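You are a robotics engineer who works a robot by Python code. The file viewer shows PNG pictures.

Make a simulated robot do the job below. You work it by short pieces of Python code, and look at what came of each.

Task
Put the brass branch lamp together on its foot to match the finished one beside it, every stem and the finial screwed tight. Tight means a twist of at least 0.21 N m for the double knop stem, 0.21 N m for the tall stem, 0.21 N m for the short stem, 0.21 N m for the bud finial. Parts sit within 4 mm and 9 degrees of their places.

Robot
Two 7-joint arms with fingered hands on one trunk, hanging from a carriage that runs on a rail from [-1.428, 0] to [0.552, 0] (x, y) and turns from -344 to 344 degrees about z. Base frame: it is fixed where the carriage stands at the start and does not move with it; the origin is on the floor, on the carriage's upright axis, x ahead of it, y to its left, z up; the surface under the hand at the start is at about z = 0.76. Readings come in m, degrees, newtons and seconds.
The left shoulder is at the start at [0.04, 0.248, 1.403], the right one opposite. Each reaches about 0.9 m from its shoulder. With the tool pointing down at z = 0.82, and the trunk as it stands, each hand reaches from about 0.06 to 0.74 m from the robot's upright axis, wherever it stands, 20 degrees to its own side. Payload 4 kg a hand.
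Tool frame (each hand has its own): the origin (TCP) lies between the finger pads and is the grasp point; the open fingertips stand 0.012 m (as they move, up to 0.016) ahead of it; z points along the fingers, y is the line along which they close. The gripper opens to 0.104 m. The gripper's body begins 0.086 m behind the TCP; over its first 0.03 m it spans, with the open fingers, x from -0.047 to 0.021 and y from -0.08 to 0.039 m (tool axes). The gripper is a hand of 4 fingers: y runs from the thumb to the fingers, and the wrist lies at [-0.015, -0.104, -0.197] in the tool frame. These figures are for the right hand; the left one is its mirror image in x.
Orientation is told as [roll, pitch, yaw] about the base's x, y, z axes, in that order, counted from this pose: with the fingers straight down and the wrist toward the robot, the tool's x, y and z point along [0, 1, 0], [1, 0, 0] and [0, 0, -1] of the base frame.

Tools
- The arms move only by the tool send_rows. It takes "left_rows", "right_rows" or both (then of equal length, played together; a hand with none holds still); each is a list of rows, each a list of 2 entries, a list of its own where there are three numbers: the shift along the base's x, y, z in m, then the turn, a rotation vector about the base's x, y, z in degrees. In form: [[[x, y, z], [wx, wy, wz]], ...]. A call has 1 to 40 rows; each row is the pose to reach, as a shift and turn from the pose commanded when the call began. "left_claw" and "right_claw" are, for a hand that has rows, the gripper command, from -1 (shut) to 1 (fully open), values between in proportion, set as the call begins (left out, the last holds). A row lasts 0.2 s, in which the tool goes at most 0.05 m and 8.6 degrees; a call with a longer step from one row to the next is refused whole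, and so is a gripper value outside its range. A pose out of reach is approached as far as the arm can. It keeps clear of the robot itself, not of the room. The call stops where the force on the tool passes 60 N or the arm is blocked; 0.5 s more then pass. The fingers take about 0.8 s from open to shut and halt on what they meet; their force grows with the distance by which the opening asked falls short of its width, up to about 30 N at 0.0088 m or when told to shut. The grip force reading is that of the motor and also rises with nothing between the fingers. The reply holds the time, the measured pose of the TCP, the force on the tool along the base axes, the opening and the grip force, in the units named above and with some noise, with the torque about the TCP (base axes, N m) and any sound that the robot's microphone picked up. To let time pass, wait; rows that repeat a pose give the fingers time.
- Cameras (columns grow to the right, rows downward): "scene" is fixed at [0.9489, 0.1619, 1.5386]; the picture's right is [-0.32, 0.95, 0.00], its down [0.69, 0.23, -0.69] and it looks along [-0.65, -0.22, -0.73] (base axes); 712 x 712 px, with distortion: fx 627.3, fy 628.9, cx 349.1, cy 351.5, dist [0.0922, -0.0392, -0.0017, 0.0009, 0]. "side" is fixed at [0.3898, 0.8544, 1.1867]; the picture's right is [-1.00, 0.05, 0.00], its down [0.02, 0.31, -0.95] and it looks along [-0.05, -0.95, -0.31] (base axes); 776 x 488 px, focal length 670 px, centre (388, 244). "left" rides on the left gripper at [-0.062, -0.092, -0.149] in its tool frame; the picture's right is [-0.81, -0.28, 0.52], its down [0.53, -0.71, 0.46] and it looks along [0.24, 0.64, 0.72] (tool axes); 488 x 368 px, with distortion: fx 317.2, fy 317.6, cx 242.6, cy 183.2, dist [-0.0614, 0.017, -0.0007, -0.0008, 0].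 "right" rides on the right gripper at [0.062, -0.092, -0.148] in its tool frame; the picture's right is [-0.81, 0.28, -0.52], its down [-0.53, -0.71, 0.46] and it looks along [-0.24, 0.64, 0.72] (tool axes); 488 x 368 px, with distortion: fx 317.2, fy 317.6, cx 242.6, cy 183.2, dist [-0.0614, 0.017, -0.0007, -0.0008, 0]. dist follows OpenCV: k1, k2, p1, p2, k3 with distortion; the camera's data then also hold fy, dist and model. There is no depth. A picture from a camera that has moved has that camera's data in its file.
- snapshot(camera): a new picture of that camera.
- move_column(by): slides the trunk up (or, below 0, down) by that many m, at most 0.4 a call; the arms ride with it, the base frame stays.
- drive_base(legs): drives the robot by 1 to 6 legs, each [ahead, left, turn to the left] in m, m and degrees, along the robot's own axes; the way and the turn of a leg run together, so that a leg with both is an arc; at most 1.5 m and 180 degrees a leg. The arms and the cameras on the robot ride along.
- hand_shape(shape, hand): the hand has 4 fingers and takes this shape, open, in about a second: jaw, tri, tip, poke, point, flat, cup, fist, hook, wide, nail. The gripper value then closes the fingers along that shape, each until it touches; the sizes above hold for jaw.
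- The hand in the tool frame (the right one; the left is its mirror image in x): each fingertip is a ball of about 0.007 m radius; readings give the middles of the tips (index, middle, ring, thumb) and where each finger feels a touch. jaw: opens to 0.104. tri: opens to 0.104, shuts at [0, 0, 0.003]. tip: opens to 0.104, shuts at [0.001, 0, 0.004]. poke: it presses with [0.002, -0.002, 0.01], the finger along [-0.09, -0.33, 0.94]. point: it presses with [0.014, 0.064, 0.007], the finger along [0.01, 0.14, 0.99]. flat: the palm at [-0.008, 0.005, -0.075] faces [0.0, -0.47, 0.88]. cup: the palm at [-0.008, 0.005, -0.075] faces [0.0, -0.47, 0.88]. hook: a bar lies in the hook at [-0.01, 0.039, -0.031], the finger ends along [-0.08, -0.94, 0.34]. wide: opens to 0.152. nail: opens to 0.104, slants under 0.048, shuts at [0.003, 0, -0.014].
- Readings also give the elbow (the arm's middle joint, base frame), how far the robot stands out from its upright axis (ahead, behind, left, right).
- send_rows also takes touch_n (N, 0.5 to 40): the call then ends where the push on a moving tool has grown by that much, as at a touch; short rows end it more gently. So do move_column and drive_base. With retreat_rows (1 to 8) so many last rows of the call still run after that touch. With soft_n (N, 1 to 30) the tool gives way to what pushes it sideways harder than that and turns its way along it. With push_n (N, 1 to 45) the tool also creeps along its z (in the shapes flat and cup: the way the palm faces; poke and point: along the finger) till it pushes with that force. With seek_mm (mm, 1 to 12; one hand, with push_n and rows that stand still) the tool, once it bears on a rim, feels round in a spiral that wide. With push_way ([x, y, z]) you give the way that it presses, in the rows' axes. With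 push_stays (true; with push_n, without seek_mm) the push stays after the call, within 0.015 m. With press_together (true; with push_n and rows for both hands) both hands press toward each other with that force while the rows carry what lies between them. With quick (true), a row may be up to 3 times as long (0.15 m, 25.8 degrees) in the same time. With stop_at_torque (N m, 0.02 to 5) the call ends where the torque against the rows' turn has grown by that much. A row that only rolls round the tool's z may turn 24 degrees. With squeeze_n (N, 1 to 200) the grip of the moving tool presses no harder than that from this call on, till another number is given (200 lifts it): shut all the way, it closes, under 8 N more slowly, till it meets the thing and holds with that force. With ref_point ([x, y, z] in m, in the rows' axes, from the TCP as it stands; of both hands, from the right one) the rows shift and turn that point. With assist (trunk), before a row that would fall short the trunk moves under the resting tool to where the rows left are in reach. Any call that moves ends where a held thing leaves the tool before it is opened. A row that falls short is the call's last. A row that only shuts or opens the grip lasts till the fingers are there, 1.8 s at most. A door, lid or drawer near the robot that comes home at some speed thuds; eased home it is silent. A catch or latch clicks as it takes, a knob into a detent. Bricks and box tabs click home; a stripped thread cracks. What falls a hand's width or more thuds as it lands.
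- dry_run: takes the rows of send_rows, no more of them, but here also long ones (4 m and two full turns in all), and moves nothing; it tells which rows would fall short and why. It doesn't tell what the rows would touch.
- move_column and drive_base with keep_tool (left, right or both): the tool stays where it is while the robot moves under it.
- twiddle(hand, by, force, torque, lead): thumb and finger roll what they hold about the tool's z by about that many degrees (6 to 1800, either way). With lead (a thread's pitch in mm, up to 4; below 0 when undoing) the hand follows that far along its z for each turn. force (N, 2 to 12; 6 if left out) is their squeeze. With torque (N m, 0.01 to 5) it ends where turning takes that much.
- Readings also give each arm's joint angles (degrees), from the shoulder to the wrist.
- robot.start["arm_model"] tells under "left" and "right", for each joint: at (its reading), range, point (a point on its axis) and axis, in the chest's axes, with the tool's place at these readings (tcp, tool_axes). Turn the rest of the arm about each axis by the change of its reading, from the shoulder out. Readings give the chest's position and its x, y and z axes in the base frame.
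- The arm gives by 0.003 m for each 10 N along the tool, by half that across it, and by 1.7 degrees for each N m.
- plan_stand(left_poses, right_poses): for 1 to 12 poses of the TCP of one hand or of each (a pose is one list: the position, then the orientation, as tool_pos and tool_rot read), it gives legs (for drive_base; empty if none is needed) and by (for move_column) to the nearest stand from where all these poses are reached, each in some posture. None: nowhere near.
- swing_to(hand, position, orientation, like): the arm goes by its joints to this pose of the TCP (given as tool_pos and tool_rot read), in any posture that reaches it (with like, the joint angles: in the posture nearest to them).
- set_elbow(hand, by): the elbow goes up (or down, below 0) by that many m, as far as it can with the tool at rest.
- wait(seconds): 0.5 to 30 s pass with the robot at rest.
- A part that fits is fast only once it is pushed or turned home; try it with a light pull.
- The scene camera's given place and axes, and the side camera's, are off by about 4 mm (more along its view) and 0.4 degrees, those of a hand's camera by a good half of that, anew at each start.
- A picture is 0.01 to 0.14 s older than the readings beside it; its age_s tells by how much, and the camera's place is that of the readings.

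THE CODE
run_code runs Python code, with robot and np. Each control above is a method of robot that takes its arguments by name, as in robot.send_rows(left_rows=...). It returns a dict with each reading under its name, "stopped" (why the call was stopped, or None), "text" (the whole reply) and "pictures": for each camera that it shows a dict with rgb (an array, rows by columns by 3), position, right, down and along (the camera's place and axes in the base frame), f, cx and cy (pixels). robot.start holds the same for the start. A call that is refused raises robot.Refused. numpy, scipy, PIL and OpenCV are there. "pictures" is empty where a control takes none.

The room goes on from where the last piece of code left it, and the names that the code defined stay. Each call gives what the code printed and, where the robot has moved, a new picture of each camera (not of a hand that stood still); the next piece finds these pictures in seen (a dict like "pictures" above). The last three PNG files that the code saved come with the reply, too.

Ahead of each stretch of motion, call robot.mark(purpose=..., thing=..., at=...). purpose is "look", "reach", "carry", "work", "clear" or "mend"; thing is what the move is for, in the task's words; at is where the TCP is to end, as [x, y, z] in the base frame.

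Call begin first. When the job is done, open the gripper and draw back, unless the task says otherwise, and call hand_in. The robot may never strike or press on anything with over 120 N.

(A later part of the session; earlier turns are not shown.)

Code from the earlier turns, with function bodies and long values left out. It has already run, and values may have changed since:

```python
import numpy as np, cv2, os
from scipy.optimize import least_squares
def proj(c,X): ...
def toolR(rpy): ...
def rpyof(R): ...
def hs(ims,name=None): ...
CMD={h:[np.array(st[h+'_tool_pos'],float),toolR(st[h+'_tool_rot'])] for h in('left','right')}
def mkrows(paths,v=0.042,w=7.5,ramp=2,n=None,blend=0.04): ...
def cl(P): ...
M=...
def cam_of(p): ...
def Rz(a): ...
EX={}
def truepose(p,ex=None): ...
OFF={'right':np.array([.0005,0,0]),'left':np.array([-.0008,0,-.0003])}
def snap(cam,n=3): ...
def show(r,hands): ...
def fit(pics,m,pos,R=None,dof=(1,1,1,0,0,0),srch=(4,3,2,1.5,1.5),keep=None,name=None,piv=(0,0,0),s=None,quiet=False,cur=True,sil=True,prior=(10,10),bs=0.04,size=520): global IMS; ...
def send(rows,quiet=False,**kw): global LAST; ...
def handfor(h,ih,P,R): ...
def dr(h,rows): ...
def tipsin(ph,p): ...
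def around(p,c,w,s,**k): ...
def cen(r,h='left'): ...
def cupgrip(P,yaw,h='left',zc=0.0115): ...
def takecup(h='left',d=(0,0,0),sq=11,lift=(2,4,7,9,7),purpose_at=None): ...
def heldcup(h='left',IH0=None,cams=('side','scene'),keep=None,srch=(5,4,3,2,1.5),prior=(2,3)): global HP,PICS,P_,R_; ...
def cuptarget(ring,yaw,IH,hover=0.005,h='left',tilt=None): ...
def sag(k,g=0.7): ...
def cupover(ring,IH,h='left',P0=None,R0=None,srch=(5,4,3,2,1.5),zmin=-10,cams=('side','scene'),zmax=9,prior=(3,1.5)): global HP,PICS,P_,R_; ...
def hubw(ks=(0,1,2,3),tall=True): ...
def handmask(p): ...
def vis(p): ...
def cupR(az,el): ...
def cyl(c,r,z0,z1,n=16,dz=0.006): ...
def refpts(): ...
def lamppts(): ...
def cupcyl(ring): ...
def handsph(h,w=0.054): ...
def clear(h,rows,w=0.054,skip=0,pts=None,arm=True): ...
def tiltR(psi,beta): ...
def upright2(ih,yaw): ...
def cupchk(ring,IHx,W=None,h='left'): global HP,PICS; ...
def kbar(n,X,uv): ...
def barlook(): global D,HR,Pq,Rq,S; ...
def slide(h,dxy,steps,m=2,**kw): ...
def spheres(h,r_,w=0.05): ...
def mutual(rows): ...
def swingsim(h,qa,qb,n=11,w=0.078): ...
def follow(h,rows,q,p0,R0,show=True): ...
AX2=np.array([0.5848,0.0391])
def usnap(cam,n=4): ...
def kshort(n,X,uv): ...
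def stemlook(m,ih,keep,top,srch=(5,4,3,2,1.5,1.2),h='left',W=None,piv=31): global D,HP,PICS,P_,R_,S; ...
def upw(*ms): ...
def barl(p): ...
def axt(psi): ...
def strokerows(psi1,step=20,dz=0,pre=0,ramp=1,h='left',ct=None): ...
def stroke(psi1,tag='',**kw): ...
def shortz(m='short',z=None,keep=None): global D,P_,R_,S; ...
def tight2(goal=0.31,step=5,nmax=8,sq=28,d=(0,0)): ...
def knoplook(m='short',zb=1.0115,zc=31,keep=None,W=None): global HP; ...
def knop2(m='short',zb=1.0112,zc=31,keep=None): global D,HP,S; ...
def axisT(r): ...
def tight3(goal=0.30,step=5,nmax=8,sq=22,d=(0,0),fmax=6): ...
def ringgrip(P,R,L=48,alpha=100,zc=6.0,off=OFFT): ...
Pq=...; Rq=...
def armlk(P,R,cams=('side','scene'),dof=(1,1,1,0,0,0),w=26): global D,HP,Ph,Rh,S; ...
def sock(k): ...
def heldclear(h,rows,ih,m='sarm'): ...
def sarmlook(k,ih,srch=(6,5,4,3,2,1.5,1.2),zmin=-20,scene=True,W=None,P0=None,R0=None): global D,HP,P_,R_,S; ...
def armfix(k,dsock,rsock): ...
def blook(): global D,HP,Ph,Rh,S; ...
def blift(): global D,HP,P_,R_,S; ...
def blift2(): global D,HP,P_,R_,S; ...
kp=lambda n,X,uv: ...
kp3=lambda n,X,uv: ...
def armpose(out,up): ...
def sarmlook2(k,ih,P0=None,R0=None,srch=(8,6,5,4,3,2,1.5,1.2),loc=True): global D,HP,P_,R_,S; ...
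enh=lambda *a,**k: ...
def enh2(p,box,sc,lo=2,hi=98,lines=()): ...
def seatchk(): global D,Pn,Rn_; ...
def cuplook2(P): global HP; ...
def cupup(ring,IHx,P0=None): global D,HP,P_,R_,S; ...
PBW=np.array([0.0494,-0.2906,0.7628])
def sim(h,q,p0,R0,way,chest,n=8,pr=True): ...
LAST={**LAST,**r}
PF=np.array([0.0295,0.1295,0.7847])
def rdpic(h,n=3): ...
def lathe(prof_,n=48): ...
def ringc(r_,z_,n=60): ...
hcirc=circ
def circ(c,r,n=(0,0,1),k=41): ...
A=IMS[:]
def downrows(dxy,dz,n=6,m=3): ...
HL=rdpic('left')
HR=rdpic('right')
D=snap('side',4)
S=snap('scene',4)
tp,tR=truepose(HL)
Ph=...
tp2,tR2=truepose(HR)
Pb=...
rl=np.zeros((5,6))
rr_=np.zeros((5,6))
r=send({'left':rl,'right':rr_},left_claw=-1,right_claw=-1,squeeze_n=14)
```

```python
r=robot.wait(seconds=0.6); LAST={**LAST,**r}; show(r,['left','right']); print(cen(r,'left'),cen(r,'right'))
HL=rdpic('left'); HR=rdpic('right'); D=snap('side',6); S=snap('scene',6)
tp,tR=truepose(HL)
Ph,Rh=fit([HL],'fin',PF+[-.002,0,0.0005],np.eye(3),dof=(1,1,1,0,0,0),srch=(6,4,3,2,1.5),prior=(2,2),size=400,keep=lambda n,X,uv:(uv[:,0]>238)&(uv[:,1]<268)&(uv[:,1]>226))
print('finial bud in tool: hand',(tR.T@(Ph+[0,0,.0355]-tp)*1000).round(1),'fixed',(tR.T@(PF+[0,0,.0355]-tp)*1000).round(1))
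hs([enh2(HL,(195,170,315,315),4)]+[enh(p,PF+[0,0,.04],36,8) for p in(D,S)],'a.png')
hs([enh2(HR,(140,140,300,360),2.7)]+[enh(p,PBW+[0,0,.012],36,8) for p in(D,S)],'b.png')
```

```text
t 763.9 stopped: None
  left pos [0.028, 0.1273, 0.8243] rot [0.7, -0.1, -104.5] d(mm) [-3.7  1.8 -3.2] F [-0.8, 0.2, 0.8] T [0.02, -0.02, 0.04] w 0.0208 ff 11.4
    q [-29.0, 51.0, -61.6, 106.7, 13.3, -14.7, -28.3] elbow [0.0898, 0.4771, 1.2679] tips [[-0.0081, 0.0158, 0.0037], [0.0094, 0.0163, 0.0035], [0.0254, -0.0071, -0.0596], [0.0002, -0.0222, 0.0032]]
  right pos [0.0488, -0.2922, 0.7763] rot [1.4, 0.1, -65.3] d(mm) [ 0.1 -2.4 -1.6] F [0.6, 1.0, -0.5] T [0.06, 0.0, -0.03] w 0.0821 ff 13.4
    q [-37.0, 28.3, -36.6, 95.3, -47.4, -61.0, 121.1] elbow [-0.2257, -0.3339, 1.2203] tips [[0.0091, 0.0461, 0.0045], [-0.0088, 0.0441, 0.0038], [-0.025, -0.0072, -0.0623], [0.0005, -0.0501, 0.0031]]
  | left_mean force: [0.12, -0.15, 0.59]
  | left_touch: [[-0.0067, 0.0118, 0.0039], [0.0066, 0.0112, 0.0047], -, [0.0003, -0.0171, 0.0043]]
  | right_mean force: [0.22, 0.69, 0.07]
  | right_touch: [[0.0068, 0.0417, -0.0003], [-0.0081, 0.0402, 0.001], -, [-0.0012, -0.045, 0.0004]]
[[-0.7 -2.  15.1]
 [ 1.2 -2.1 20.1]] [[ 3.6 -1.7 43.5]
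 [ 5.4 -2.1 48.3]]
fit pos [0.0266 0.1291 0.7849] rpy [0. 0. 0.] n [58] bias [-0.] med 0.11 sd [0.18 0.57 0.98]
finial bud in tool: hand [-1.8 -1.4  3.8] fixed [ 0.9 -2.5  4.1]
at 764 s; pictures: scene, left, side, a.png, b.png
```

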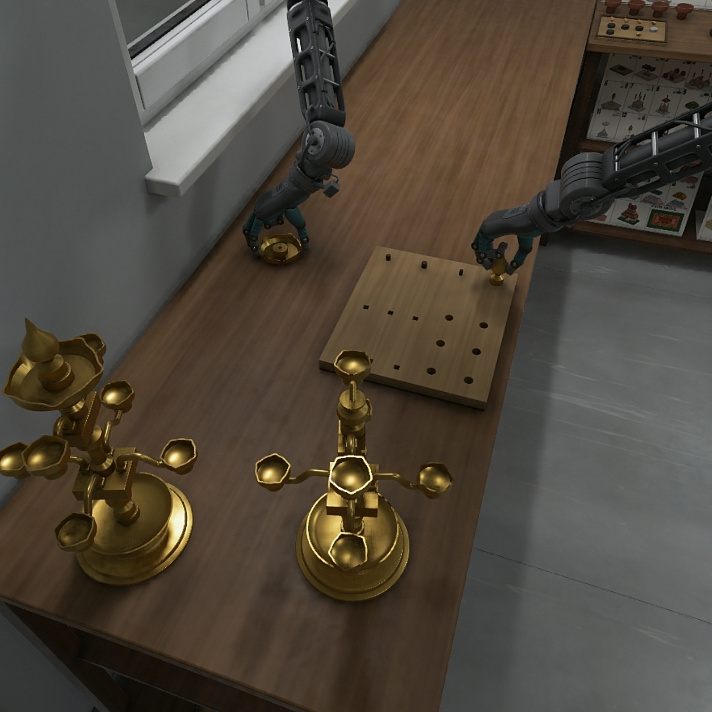

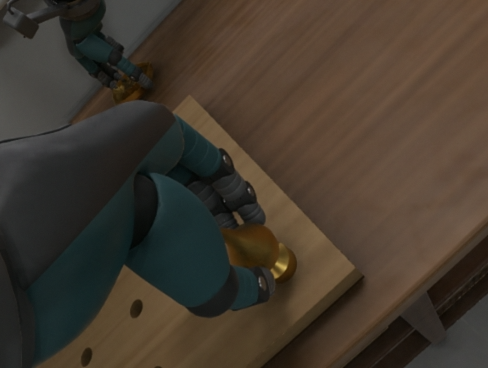

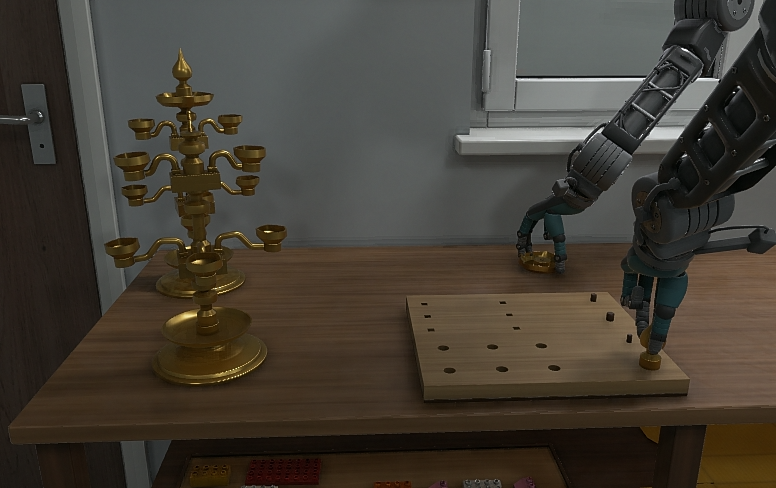

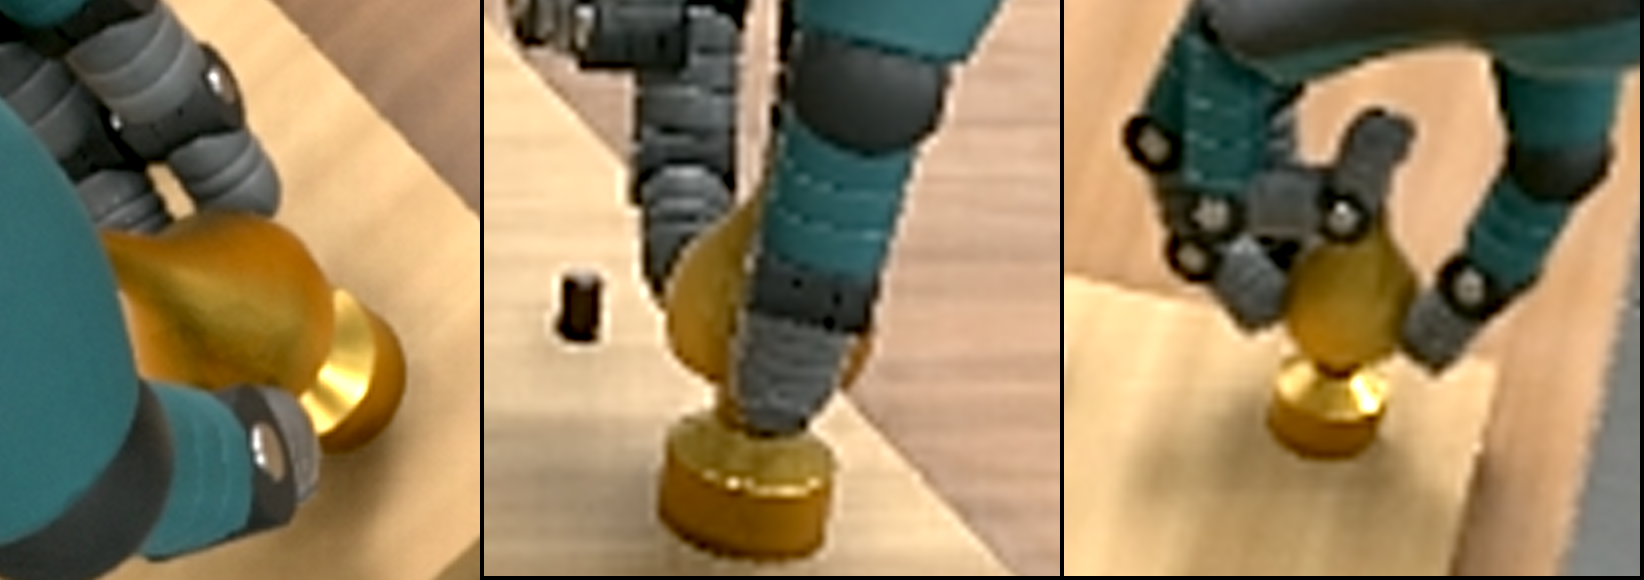

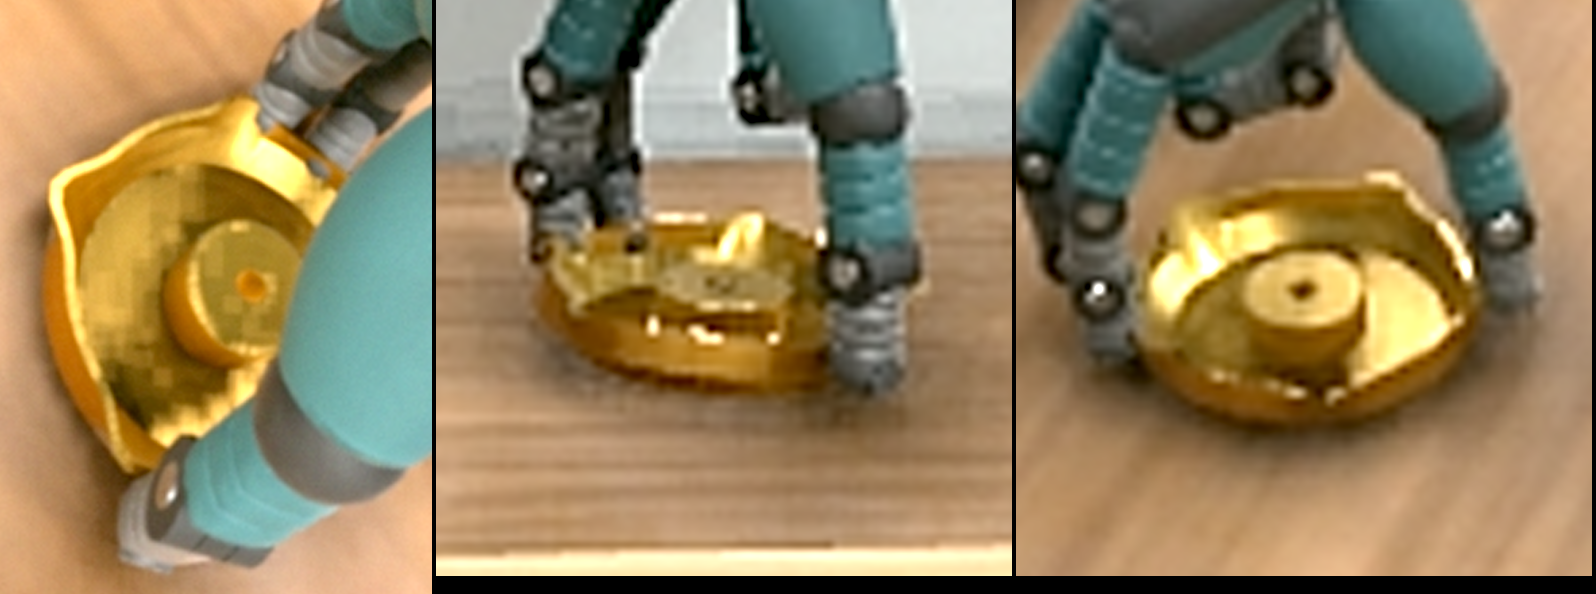

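```python
robot.mark(purpose='carry',thing='bowl onto the short stem (the finial waits in the left hand)',at=[0.585,0.039,1.103])
z=np.cumsum([2,3,5,8,8,4])/1000; rl=np.zeros((6,6)); rl[:,2]=z; rr_=rl.copy(); rl[:,1]=np.minimum(1,np.arange(1,7)/2)*0.0006
r=send({'left':rl,'right':rr_}); print(cen(r,'left'),cen(r,'right'))
HL=rdpic('left'); HR=rdpic('right'); D=snap('side',8); S=snap('scene',8)
tp,tR=truepose(HL)
Pfi,Rfi=fit([D,S],'fin',PF+[0,0,.03],np.eye(3),dof=(1,1,1,1,1,0),piv=(0,0,25),srch=(6,4,3,2,1.5),prior=(3,3),size=400,keep=lambda n,X,uv:(X[:,2]<26)|((n=='side')&(X[:,0]>5)&(X[:,2]<46))); A=IMS[:]
print('finial base in tool',(tR.T@(Pfi-tp)*1000).round(1),'axis',np.degrees((tR.T@Rfi[:,2])[:2]).round(1))
Ph,Rh=fit([HL],'fin',Pfi+[-.002,0,0],Rfi,dof=(1,1,1,1,1,0),piv=(0,0,25),srch=(6,4,3,2,1.5),prior=(2,2),size=400,keep=lambda n,X,uv:(uv[:,0]>238)&((uv[:,1]<268)|(uv[:,0]>277))&(uv[:,1]>226))
print('by hand',(tR.T@(Ph-tp)*1000).round(1),'axis',np.degrees((tR.T@Rh[:,2])[:2]).round(1))
hs(A+IMS,'a.png')
hs([enh2(HR,(140,140,300,360),2.7)]+[enh(p,PBW+[0,0,.042],36,8) for p in(D,S)],'b.png')
```

```text
t 765.7 stopped: None
  left pos [0.0274, 0.1282, 0.8548] rot [0.7, -0.2, -104.5] d(mm) [-4.3  2.1 -2.7] F [0.2, 0.1, -2.1] T [-0.02, -0.01, -0.01] w 0.0209 ff 13.9
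    q [-33.1, 53.7, -58.4, 113.4, 10.8, -17.6, -26.6] elbow [0.0895, 0.4898, 1.2829] tips [[-0.01, 0.0162, 0.004], [0.0095, 0.0149, 0.0036], [0.0247, -0.0048, -0.066], [0.0002, -0.0222, 0.0032]]
  right pos [0.0476, -0.2909, 0.8055] rot [1.4, 0.0, -65.2] d(mm) [-1.1 -1.1 -2.4] F [-0.2, 0.9, -2.4] T [-0.02, -0.03, -0.02] w 0.0821 ff 14.2
    q [-39.9, 30.9, -36.1, 102.5, -46.0, -64.3, 118.9] elbow [-0.2399, -0.3402, 1.2354] tips [[0.0091, 0.0461, 0.0045], [-0.0088, 0.0441, 0.0038], [-0.0251, -0.0043, -0.0663], [0.0005, -0.0501, 0.0031]]
  | left_touch: [[-0.0064, 0.0119, 0.0031], [0.0077, 0.0115, 0.0036], -, [-0.0004, -0.0164, 0.0045]]
  | right_touch: [[0.0071, 0.0417, 0.0009], [-0.0085, 0.0397, 0.0011], -, [-0.0004, -0.0442, 0.0004]]
[[ 0.3 -1.5 14.9]
 [-1.4 -2.1 20.2]] [[ 4.7 -1.4 43.1]
 [ 5.4 -2.1 48.3]]
fit pos [0.0281 0.1288 0.8149] rpy [-0.7  1.5 -0. ] n [74, 31] bias [ 0.13 -0.06] med 0.19 sd [0.27 0.43 0.24 1.12 0.68]
finial base in tool [ 0.  -0.9 39.9] axis [ 1.9 -0.8]
fit pos [0.026  0.1286 0.8149] rpy [-1.7  0.1 -0. ] n [73] bias [0.1] med 0.15 sd [0.19 0.6  0.96 0.63 0.22]
by hand [-2.  -0.2 39.9] axis [ 0.3 -1.5]
at 766 s; pictures: scene, right, left, side, a.png, b.png
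```

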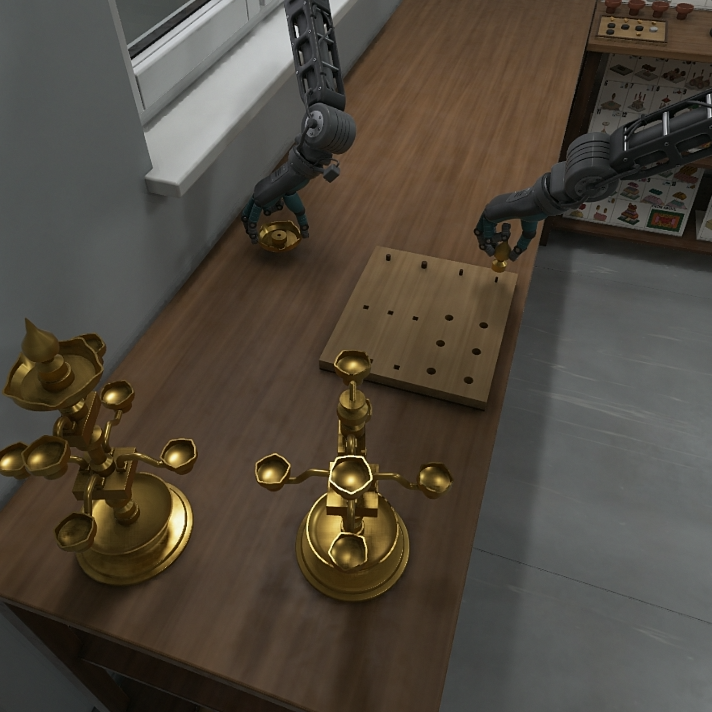

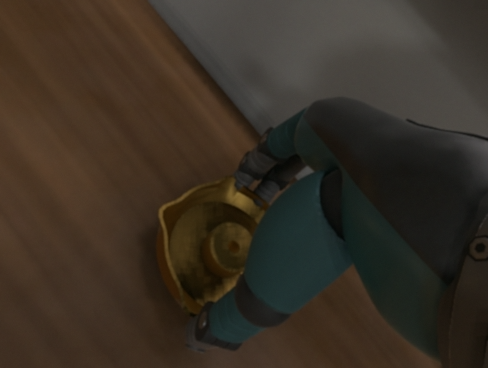

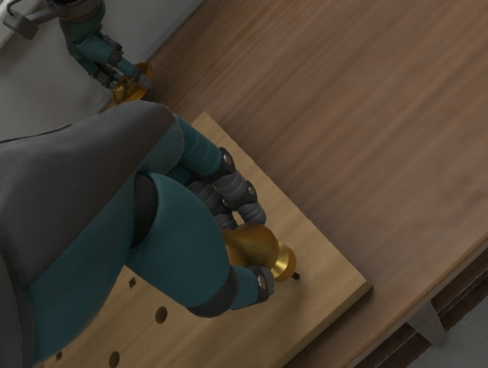

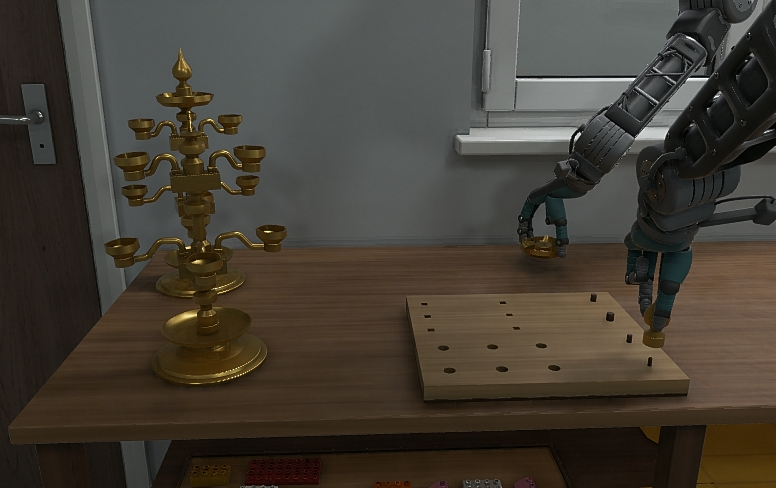

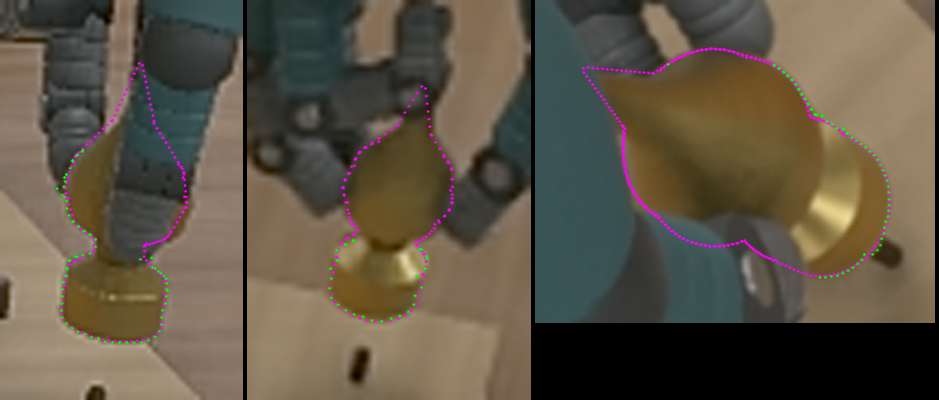

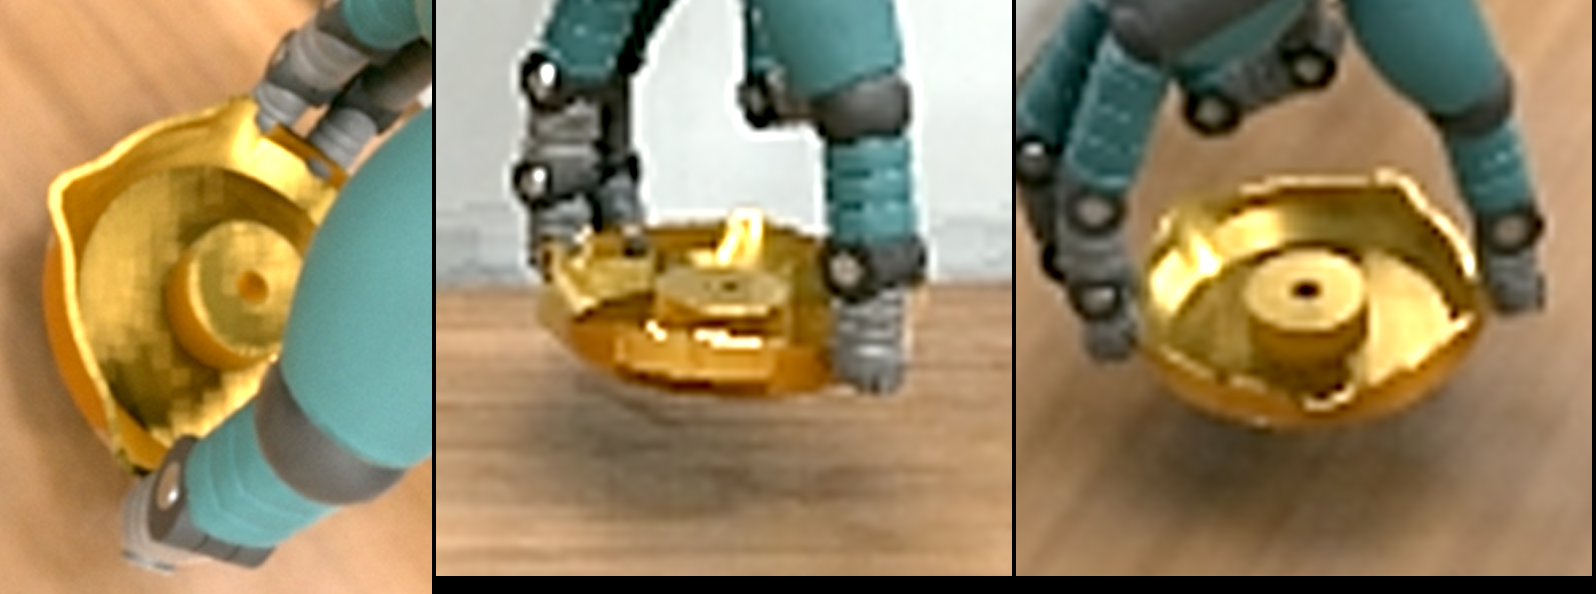

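```python
def backp(p,uv,z):
    cam=cam_of(p)
    f=lambda xy:(proj(cam,np.array([[xy[0],xy[1],z]]))[0]-uv)
    return least_squares(f,[0.4,-0.1]).x
ref=np.array([backp(S,np.array([u/6,310+v/6]),1.078) for u,v in[(490,172),(612,355),(325,578),(18,490),(125,255)]]); c=ref.mean(0)
a=np.degrees(np.arctan2(*(ref-c).T[::-1])); print('ref',c.round(3),np.hypot(*(ref-c).T).round(3),a.round(),(a%72).round())
u0=proj(cam_of(S),np.array([[0.0481,-0.2904,0.7708]]))[0]
my=np.array([backp(S,u0-30+np.array([u,v])/10,0.7778) for u,v in[(310,435),(525,305),(405,150),(150,190),(75,345)]]); c2=my.mean(0)
a2=np.degrees(np.arctan2(*(my-c2).T[::-1])); print('mine',c2.round(3),np.hypot(*(my-c2).T).round(3),a2.round(),(a2%72).round())
tp2,tR2=truepose(HR); tRt=toolR([1.3,0.05,-65.3])
IHW=(np.array([1.0,-1.6,13.5])/1000,tRt.T)
for ps in(10,25,40,55):
    Rw=Rz(ps+65.3); hv=handfor('right',IHW,np.r_[AX2,1.0845+0.005],Rw)
    p0=CMD['right'][0]
    path=[(p0+[0.06,0.03,0.06],toolR((0,0,-58))),(hv[0]+[-0.12,-0.075,0.012],Rz(-15)@hv[1]),(hv[0]+[-0.015,-0.01,0.01],hv[1]),hv]
    rows=mkrows({'right':path},0.042,7.5,ramp=3,blend=0.06)['right']
    print(ps); dr('right',rows); q,E=follow('right',rows,np.array(LAST['right_joint angles']),*CMD['right'],show=False); print(q.round(),E[-1].round(3),'min y',E[:,1].min().round(3),'at x>0.1',E[E[:,0]>0.1,1].min().round(3))
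```

```text
ref [ 0.655 -0.244] [0.046 0.046 0.046 0.045 0.045] [ 180.  111.   38.  -36. -103.] [36. 39. 38. 36. 41.]
mine [ 0.052 -0.29 ] [0.047 0.046 0.047 0.043 0.045] [  27.  100.  175. -115.  -46.] [27. 28. 31. 29. 26.]
10
21 every row is in reach
[ 38. -20. -46.  64.   2. -69.  25.] [ 0.194 -0.185  1.249] min y -0.343 at x>0.1 -0.219
25
21 every row is in reach
[ 41. -17. -47.  63.  16. -66.   9.] [ 0.203 -0.204  1.255] min y -0.344 at x>0.1 -0.266
40
21 every row is in reach
[ 46. -15. -49.  59.  32. -63.  -8.] [ 0.218 -0.22   1.27 ] min y -0.35 at x>0.1 -0.298
55
22 every row is in reach
[ 51. -15. -51.  52.  47. -63. -27.] [ 0.234 -0.224  1.292] min y -0.367 at x>0.1 -0.341
at 766 s; pictures: scene, side
```

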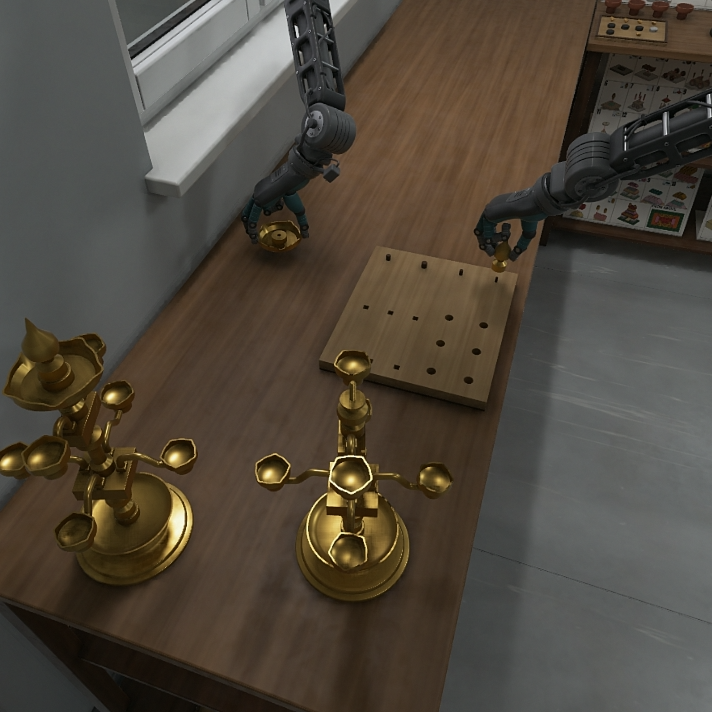

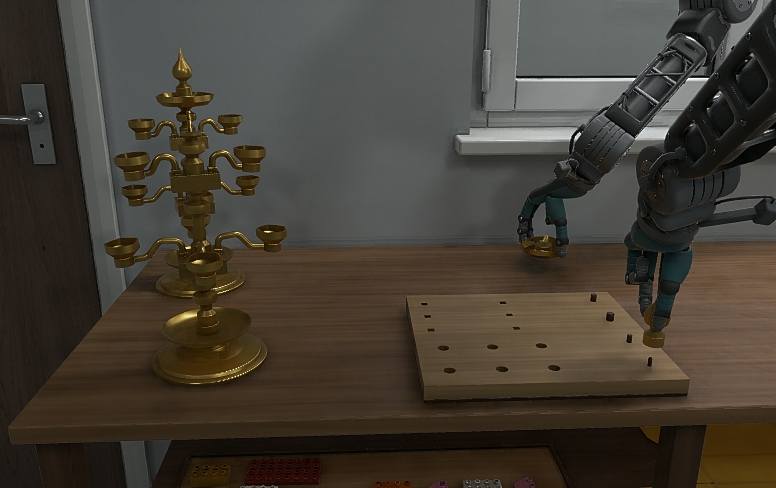

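```python
OFF['right']=np.array([-0.002,-0.001,-0.002])
Rw=Rz(82.3); hv=handfor('right',IHW,np.r_[AX2,1.0845+0.0055],Rw); p0=CMD['right'][0]; print(hv[0].round(4),rpyof(hv[1]))
path=[(p0+[0.06,0.03,0.06],toolR((0,0,-58))),(hv[0]+[-0.12,-0.075,0.012],Rz(-12)@hv[1]),(hv[0]+[-0.015,-0.01,0.008],hv[1]),hv]
rows=mkrows({'right':path},0.042,7.5,ramp=3,blend=0.06)['right']
ext=np.vstack([rows,rows[-1]+[0.0,0.015,0,0,0,0],rows[-1]+[0.0,0.015,-0.032,0,0,0]])
dr('right',ext); o=clear('right',rows,w=0.084); heldclear('right',rows,IHW,'bowl'); mutual({'left':np.zeros_like(rows),'right':rows})
q,E=follow('right',rows[1::3],np.array(LAST['right_joint angles']),*CMD['right'])
```

```text
[0.5887 0.0393 1.1055] [ 1.3   0.05 17.  ]
23 every row is in reach
lamp [425 414 399 379 361 343 315 280 247 212 175 140 112  84  66  62  44  17  20  34  37] 
  by [38 38 38 38 38 38  4  4  4  4  4  4  4  0  0  0  0  0  0  0 19] 
 ref 178.0 wall 52.0 q [ 39. -18. -47.  64.   8. -67.  18.]
held [491 474 447 412 377 342 308 274 242 213 187 154 122  92  73  64  62  27  13  21  28]
hands apart [225 222 216 210 207 207 213 223 237 251 263 276 290 307 326 346 365 383 397 406 410]
[-39.  31. -37. 107. -44. -68. 112.] [-0.238 -0.341  1.23 ] 0.0
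[-32.  30. -41. 118. -41. -74.  94.] [-0.211 -0.342  1.211] 0.0
[-20.  24. -47. 122. -34. -79.  73.] [-0.152 -0.33   1.176] 0.0
[ -5.  16. -50. 121. -24. -83.  55.] [-0.065 -0.308  1.151] 0.0
[ 11.   5. -51. 112. -11. -86.  39.] [ 0.037 -0.279  1.154] 0.0
[ 26.  -6. -49.  93.   2. -81.  26.] [ 0.134 -0.24   1.193] 0.0
[ 38. -17. -47.  67.   8. -69.  18.] [ 0.193 -0.2    1.244] 0.0
at 766 s; pictures: scene, side
```

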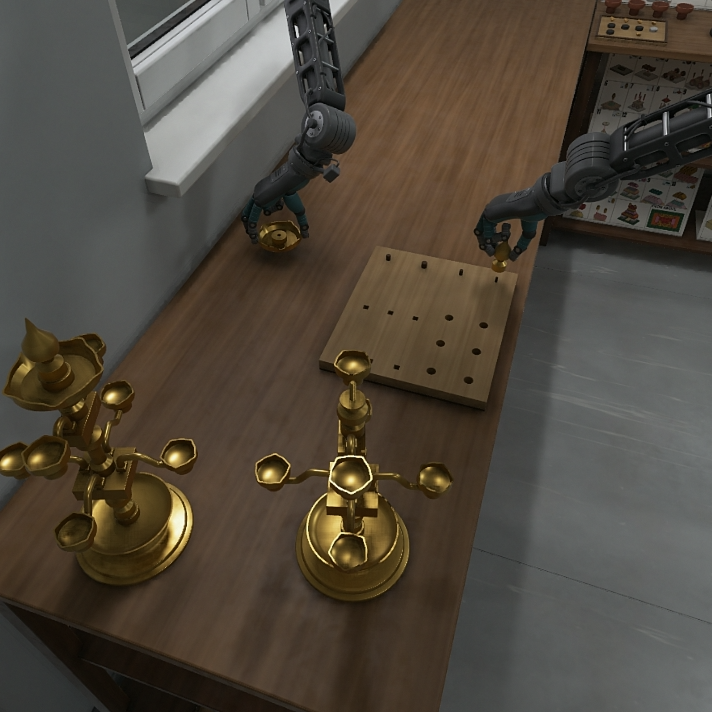

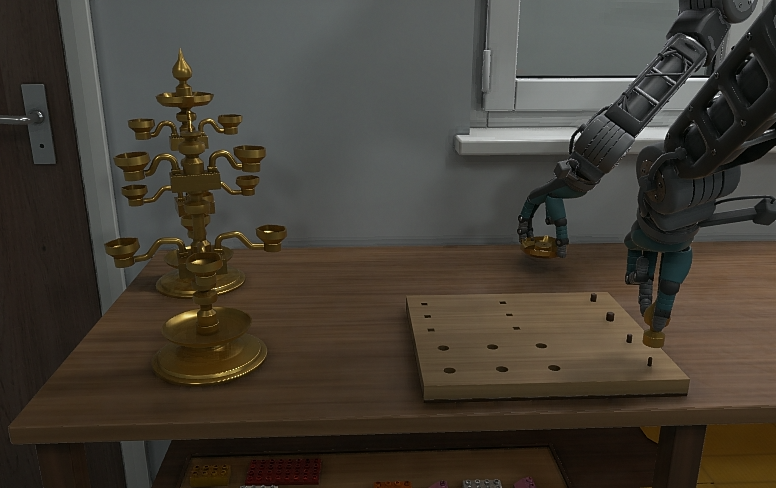

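```python
r=send({'right':rows}); print(cen(r,'right'))
HR=rdpic('right'); D=usnap('side',8); S=usnap('scene',6)
hs([enh2(HR,(90,130,330,368),2.6),enh(D,np.r_[AX2,1.085],50,6.2),enh(S,np.r_[AX2,1.085],60,5.2)],'b.png')
```

```text
t 770.4 stopped: None
  right pos [0.5865, 0.0371, 1.104] rot [2.8, -0.1, 17.8] d(mm) [-2.2 -2.2 -1.5] F [0.9, 0.6, -2.0] T [0.03, -0.04, 0.01] w 0.0818 ff 13.5
    q [54.1, -8.2, -69.5, 64.3, 29.8, -60.9, 33.6] elbow [0.2359, -0.2559, 1.2947] tips [[0.0091, 0.0461, 0.0045], [-0.0088, 0.0441, 0.0038], [-0.0251, -0.0043, -0.0663], [0.0005, -0.0501, 0.0031]]
  | left_touch: [[-0.0069, 0.0123, 0.0042], [0.0068, 0.0113, 0.0043], -, [0.0002, -0.0174, 0.0043]]
  | right_touch: [[0.0077, 0.0419, -0.0006], [-0.008, 0.0405, 0.0017], -, [-0.0017, -0.0441, 0.0014]]
[[ 3.6 -1.2 43.3]
 [ 5.4 -2.1 48.3]]
at 772 s; pictures: scene, right, side, b.png
```

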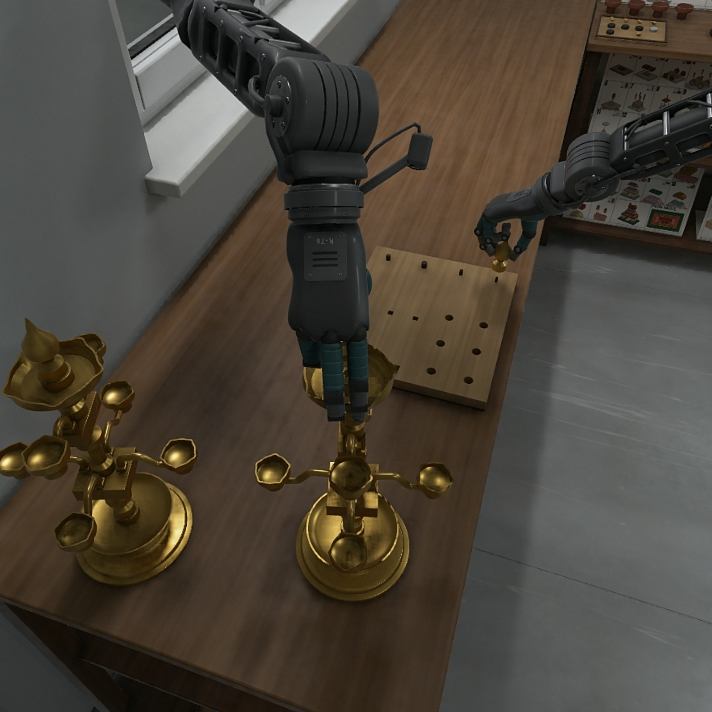

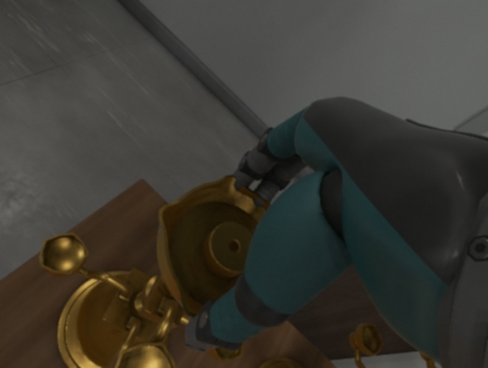

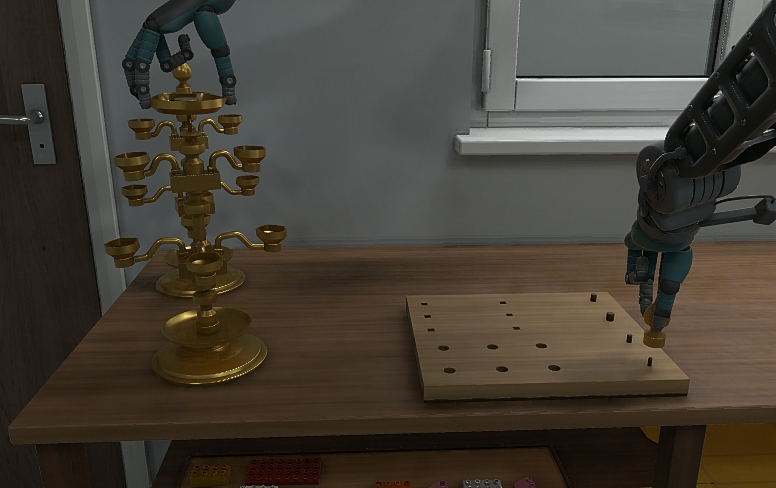

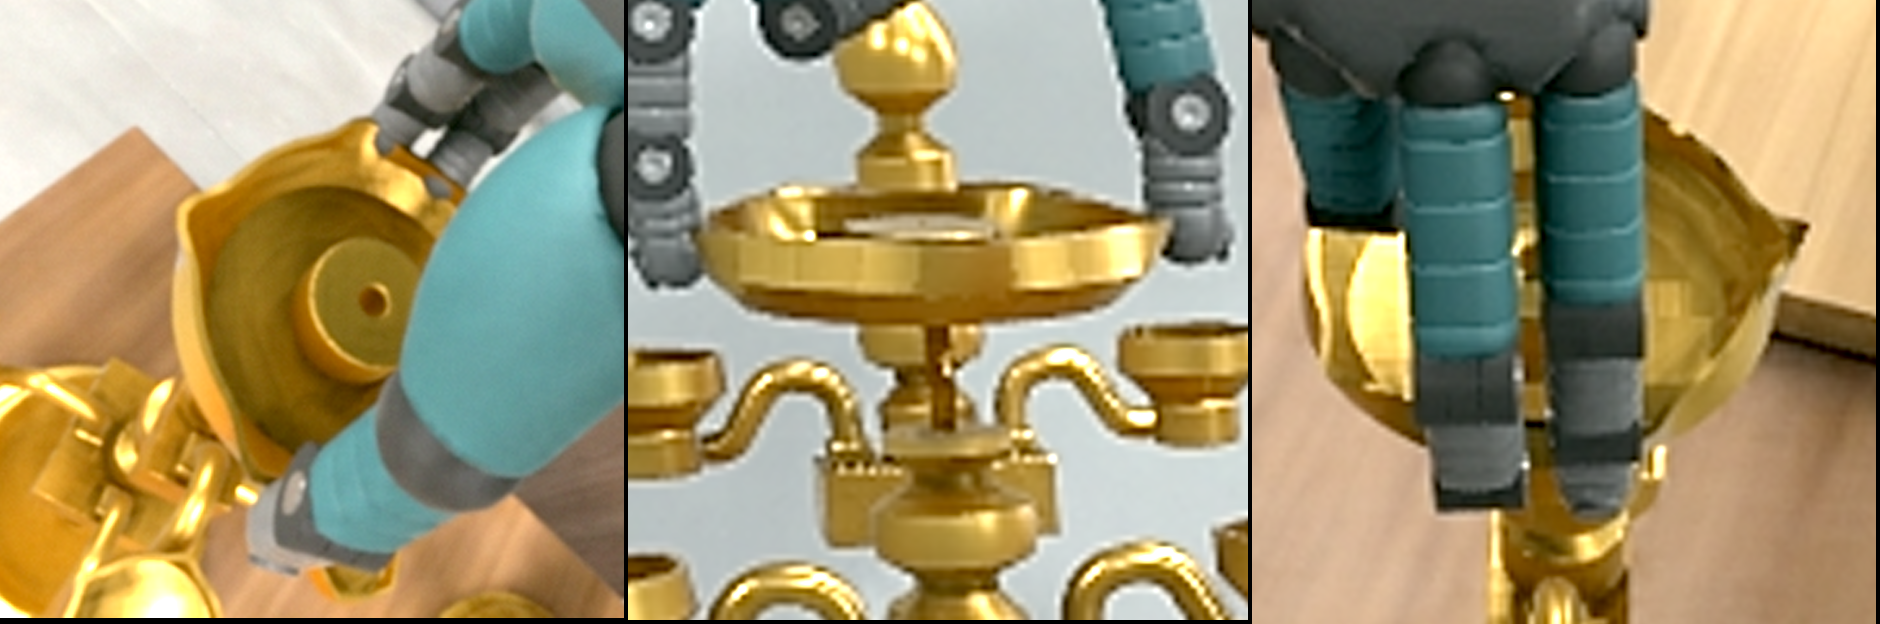

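```python
M['bowl2']=dict(prims=[lathe([(0,31),(5.2,40)]),lathe([(5.2,40),(13,41)])],curves=[])
M['bowl3']=dict(prims=M['bowl2']['prims'],curves=[ringc(3.1,12,41),ringc(14.6,12,41)])
def bowllook(P0,R0,loc=True):
    global HR,D,S,Pq,Rq,Pst
    ex=EX.get(id(HR),np.zeros(6)).copy(); HR=snap('right',4); EX[id(HR)]=ex; D=usnap('side',10); S=usnap('scene',8)
    Pst,_=fit([D],'short',np.r_[AX2,1.011],np.eye(3),dof=(1,0,1,0,0,0),srch=(3,2,1.5,1.2),prior=(2,2),size=380,keep=lambda n,X,uv:(X[:,2]<50)&(X[:,2]>4),quiet=True); A=IMS[:]
    print('stem by side',Pst.round(4))
    Pq,Rq=fit([D,S],'bowl2',P0,R0,dof=(1,1,1,1,1,0),piv=(0,0,5),srch=(4,3,2,1.5,1.2),prior=(2,1.5),size=520,keep=lambda n,X,uv:(X[:,2]<8)&((np.abs(uv[:,0]-351)>25) if n=='scene' else (X[:,2]<6)))
    print('bottom - stud top',((Pq-np.r_[Pst[:2],1.0845])*1000).round(2),'lean',np.degrees(Rq[:2,2]).round(1))
    hs(A+IMS,'a.png')
tp2,tR2=truepose(HR); bowllook(tp2+tR2@IHW[0],tR2@IHW[1])
ctr=Pq+Rq@[0,0,.012]; st_=np.r_[AX2,ctr[2]]
hs([enh(D,np.r_[AX2,1.085],16,18,[hcirc(D,ctr,.0031,0),hcirc(D,ctr,.015,0),proj(cam_of(D),np.array([np.r_[Pst[:2],1.06],np.r_[Pst[:2],1.11]]))]),enh(S,st_,12,24,[hcirc(S,ctr,.0031,0),proj(cam_of(S),np.array([np.r_[Pst[:2],1.06],np.r_[Pst[:2],1.11]]))])],'b.png')
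```

```text
stem by side [0.5852 0.0391 1.0114]
fit pos [0.5855 0.0388 1.0906] rpy [-0.2 -2.2 83.1] n [45, 51] bias [-0.04 -0.  ] med 0.25 sd [0.42 0.23 0.32 0.61 0.5 ]
bottom - stud top [ 0.25 -0.31  6.08] lean [-0.5 -2.1]
at 778 s; pictures: a.png, b.png
```

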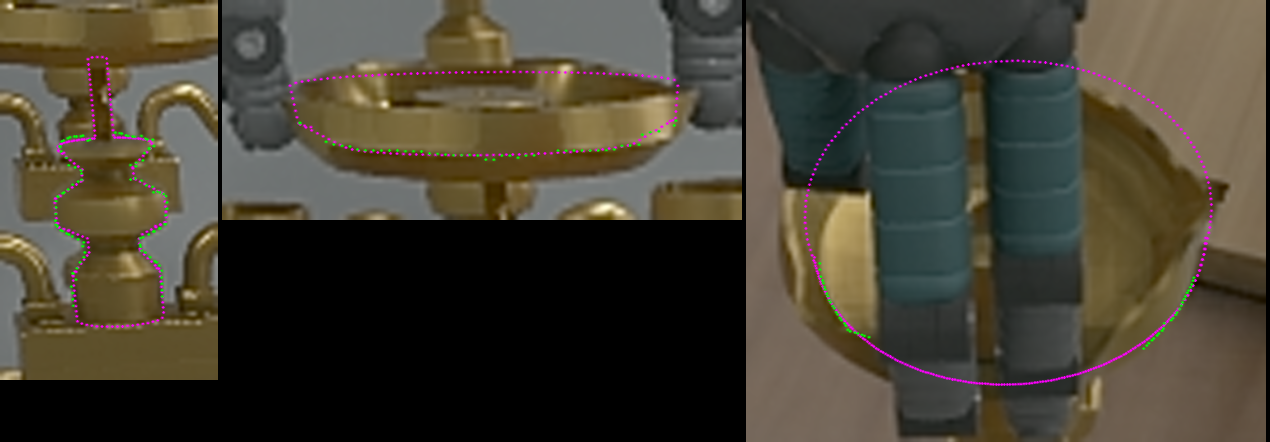

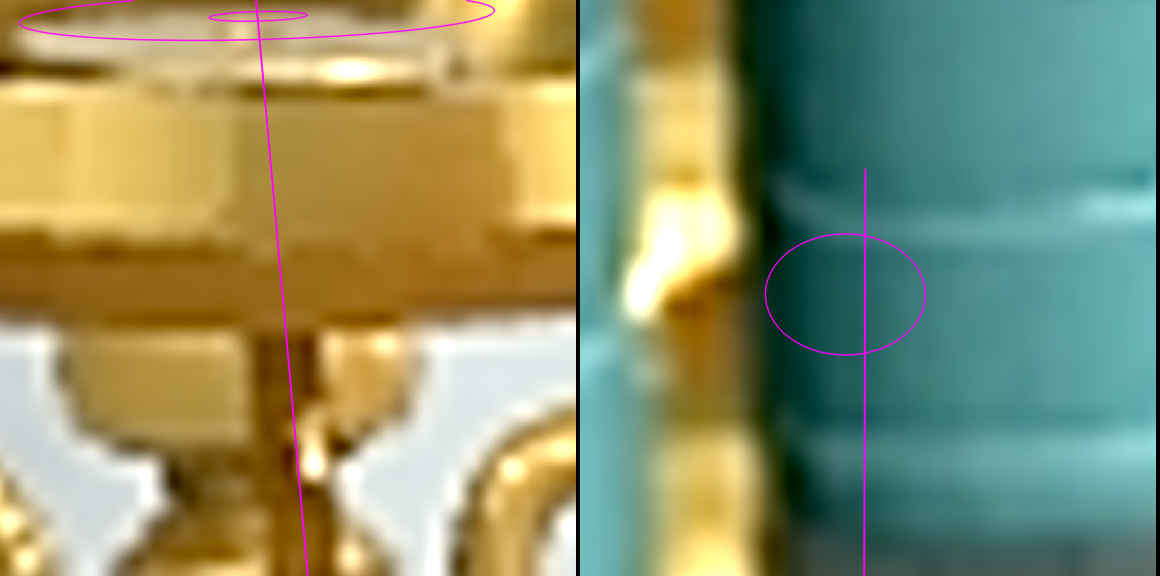

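```python
best=[]
for rb,zb,rm,rt in[(31,7,40.5,42),(32,7,41,42),(33,7,41.5,42.5),(32,6,41.5,42),(33,7.5,42,42.5)]:
    M['bowl2']=dict(prims=[lathe([(0,rb),(zb,rm)]),lathe([(zb,rm),(16,rt)])],curves=[])
    print(rb,zb,rm,rt,end=' ')
    Pq,Rq=fit([D,S],'bowl2',np.array([0.586,0.0368,1.0866]),np.eye(3),dof=(1,1,1,1,1,0),piv=(0,0,5),srch=(2.5,2,1.5,1.2),prior=(2,1.0),size=700,keep=lambda n,X,uv:(X[:,2]<9)&((np.abs(uv[:,0]-349)>24) if n=='scene' else (X[:,2]<8)))
    if rb==32 and zb==7: A=IMS[:]
hs(A,'a.png')
hs([enh2(D,(140,80,240,130),12)],'b.png')
```

```text
31 7 40.5 42 fit pos [0.5876 0.0357 1.0853] rpy [ 0.6 -0.7 -0. ] n [53, 70] bias [-0.03  0.13] med 0.18 sd [0.37 0.21 0.27 0.44 0.4 ]
32 7 41 42 fit pos [0.587  0.0358 1.0854] rpy [ 0.8 -0.7 -0. ] n [54, 79] bias [-0.02  0.12] med 0.21 sd [0.38 0.18 0.28 0.44 0.39]
33 7 41.5 42.5 fit pos [0.5863 0.0356 1.0855] rpy [ 0.8 -0.5 -0. ] n [55, 79] bias [-0.02  0.05] med 0.18 sd [0.32 0.16 0.25 0.38 0.38]
32 6 41.5 42 fit pos [0.5859 0.0354 1.0855] rpy [ 0.7 -0.4 -0. ] n [54, 85] bias [ 0.01 -0.02] med 0.21 sd [0.35 0.17 0.25 0.4  0.38]
33 7.5 42 42.5 fit pos [0.5863 0.0353 1.0855] rpy [ 0.8 -0.5 -0. ] n [54, 81] bias [-0.    0.04] med 0.14 sd [0.34 0.19 0.25 0.38 0.39]
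at 778 s; pictures: a.png, b.png
```

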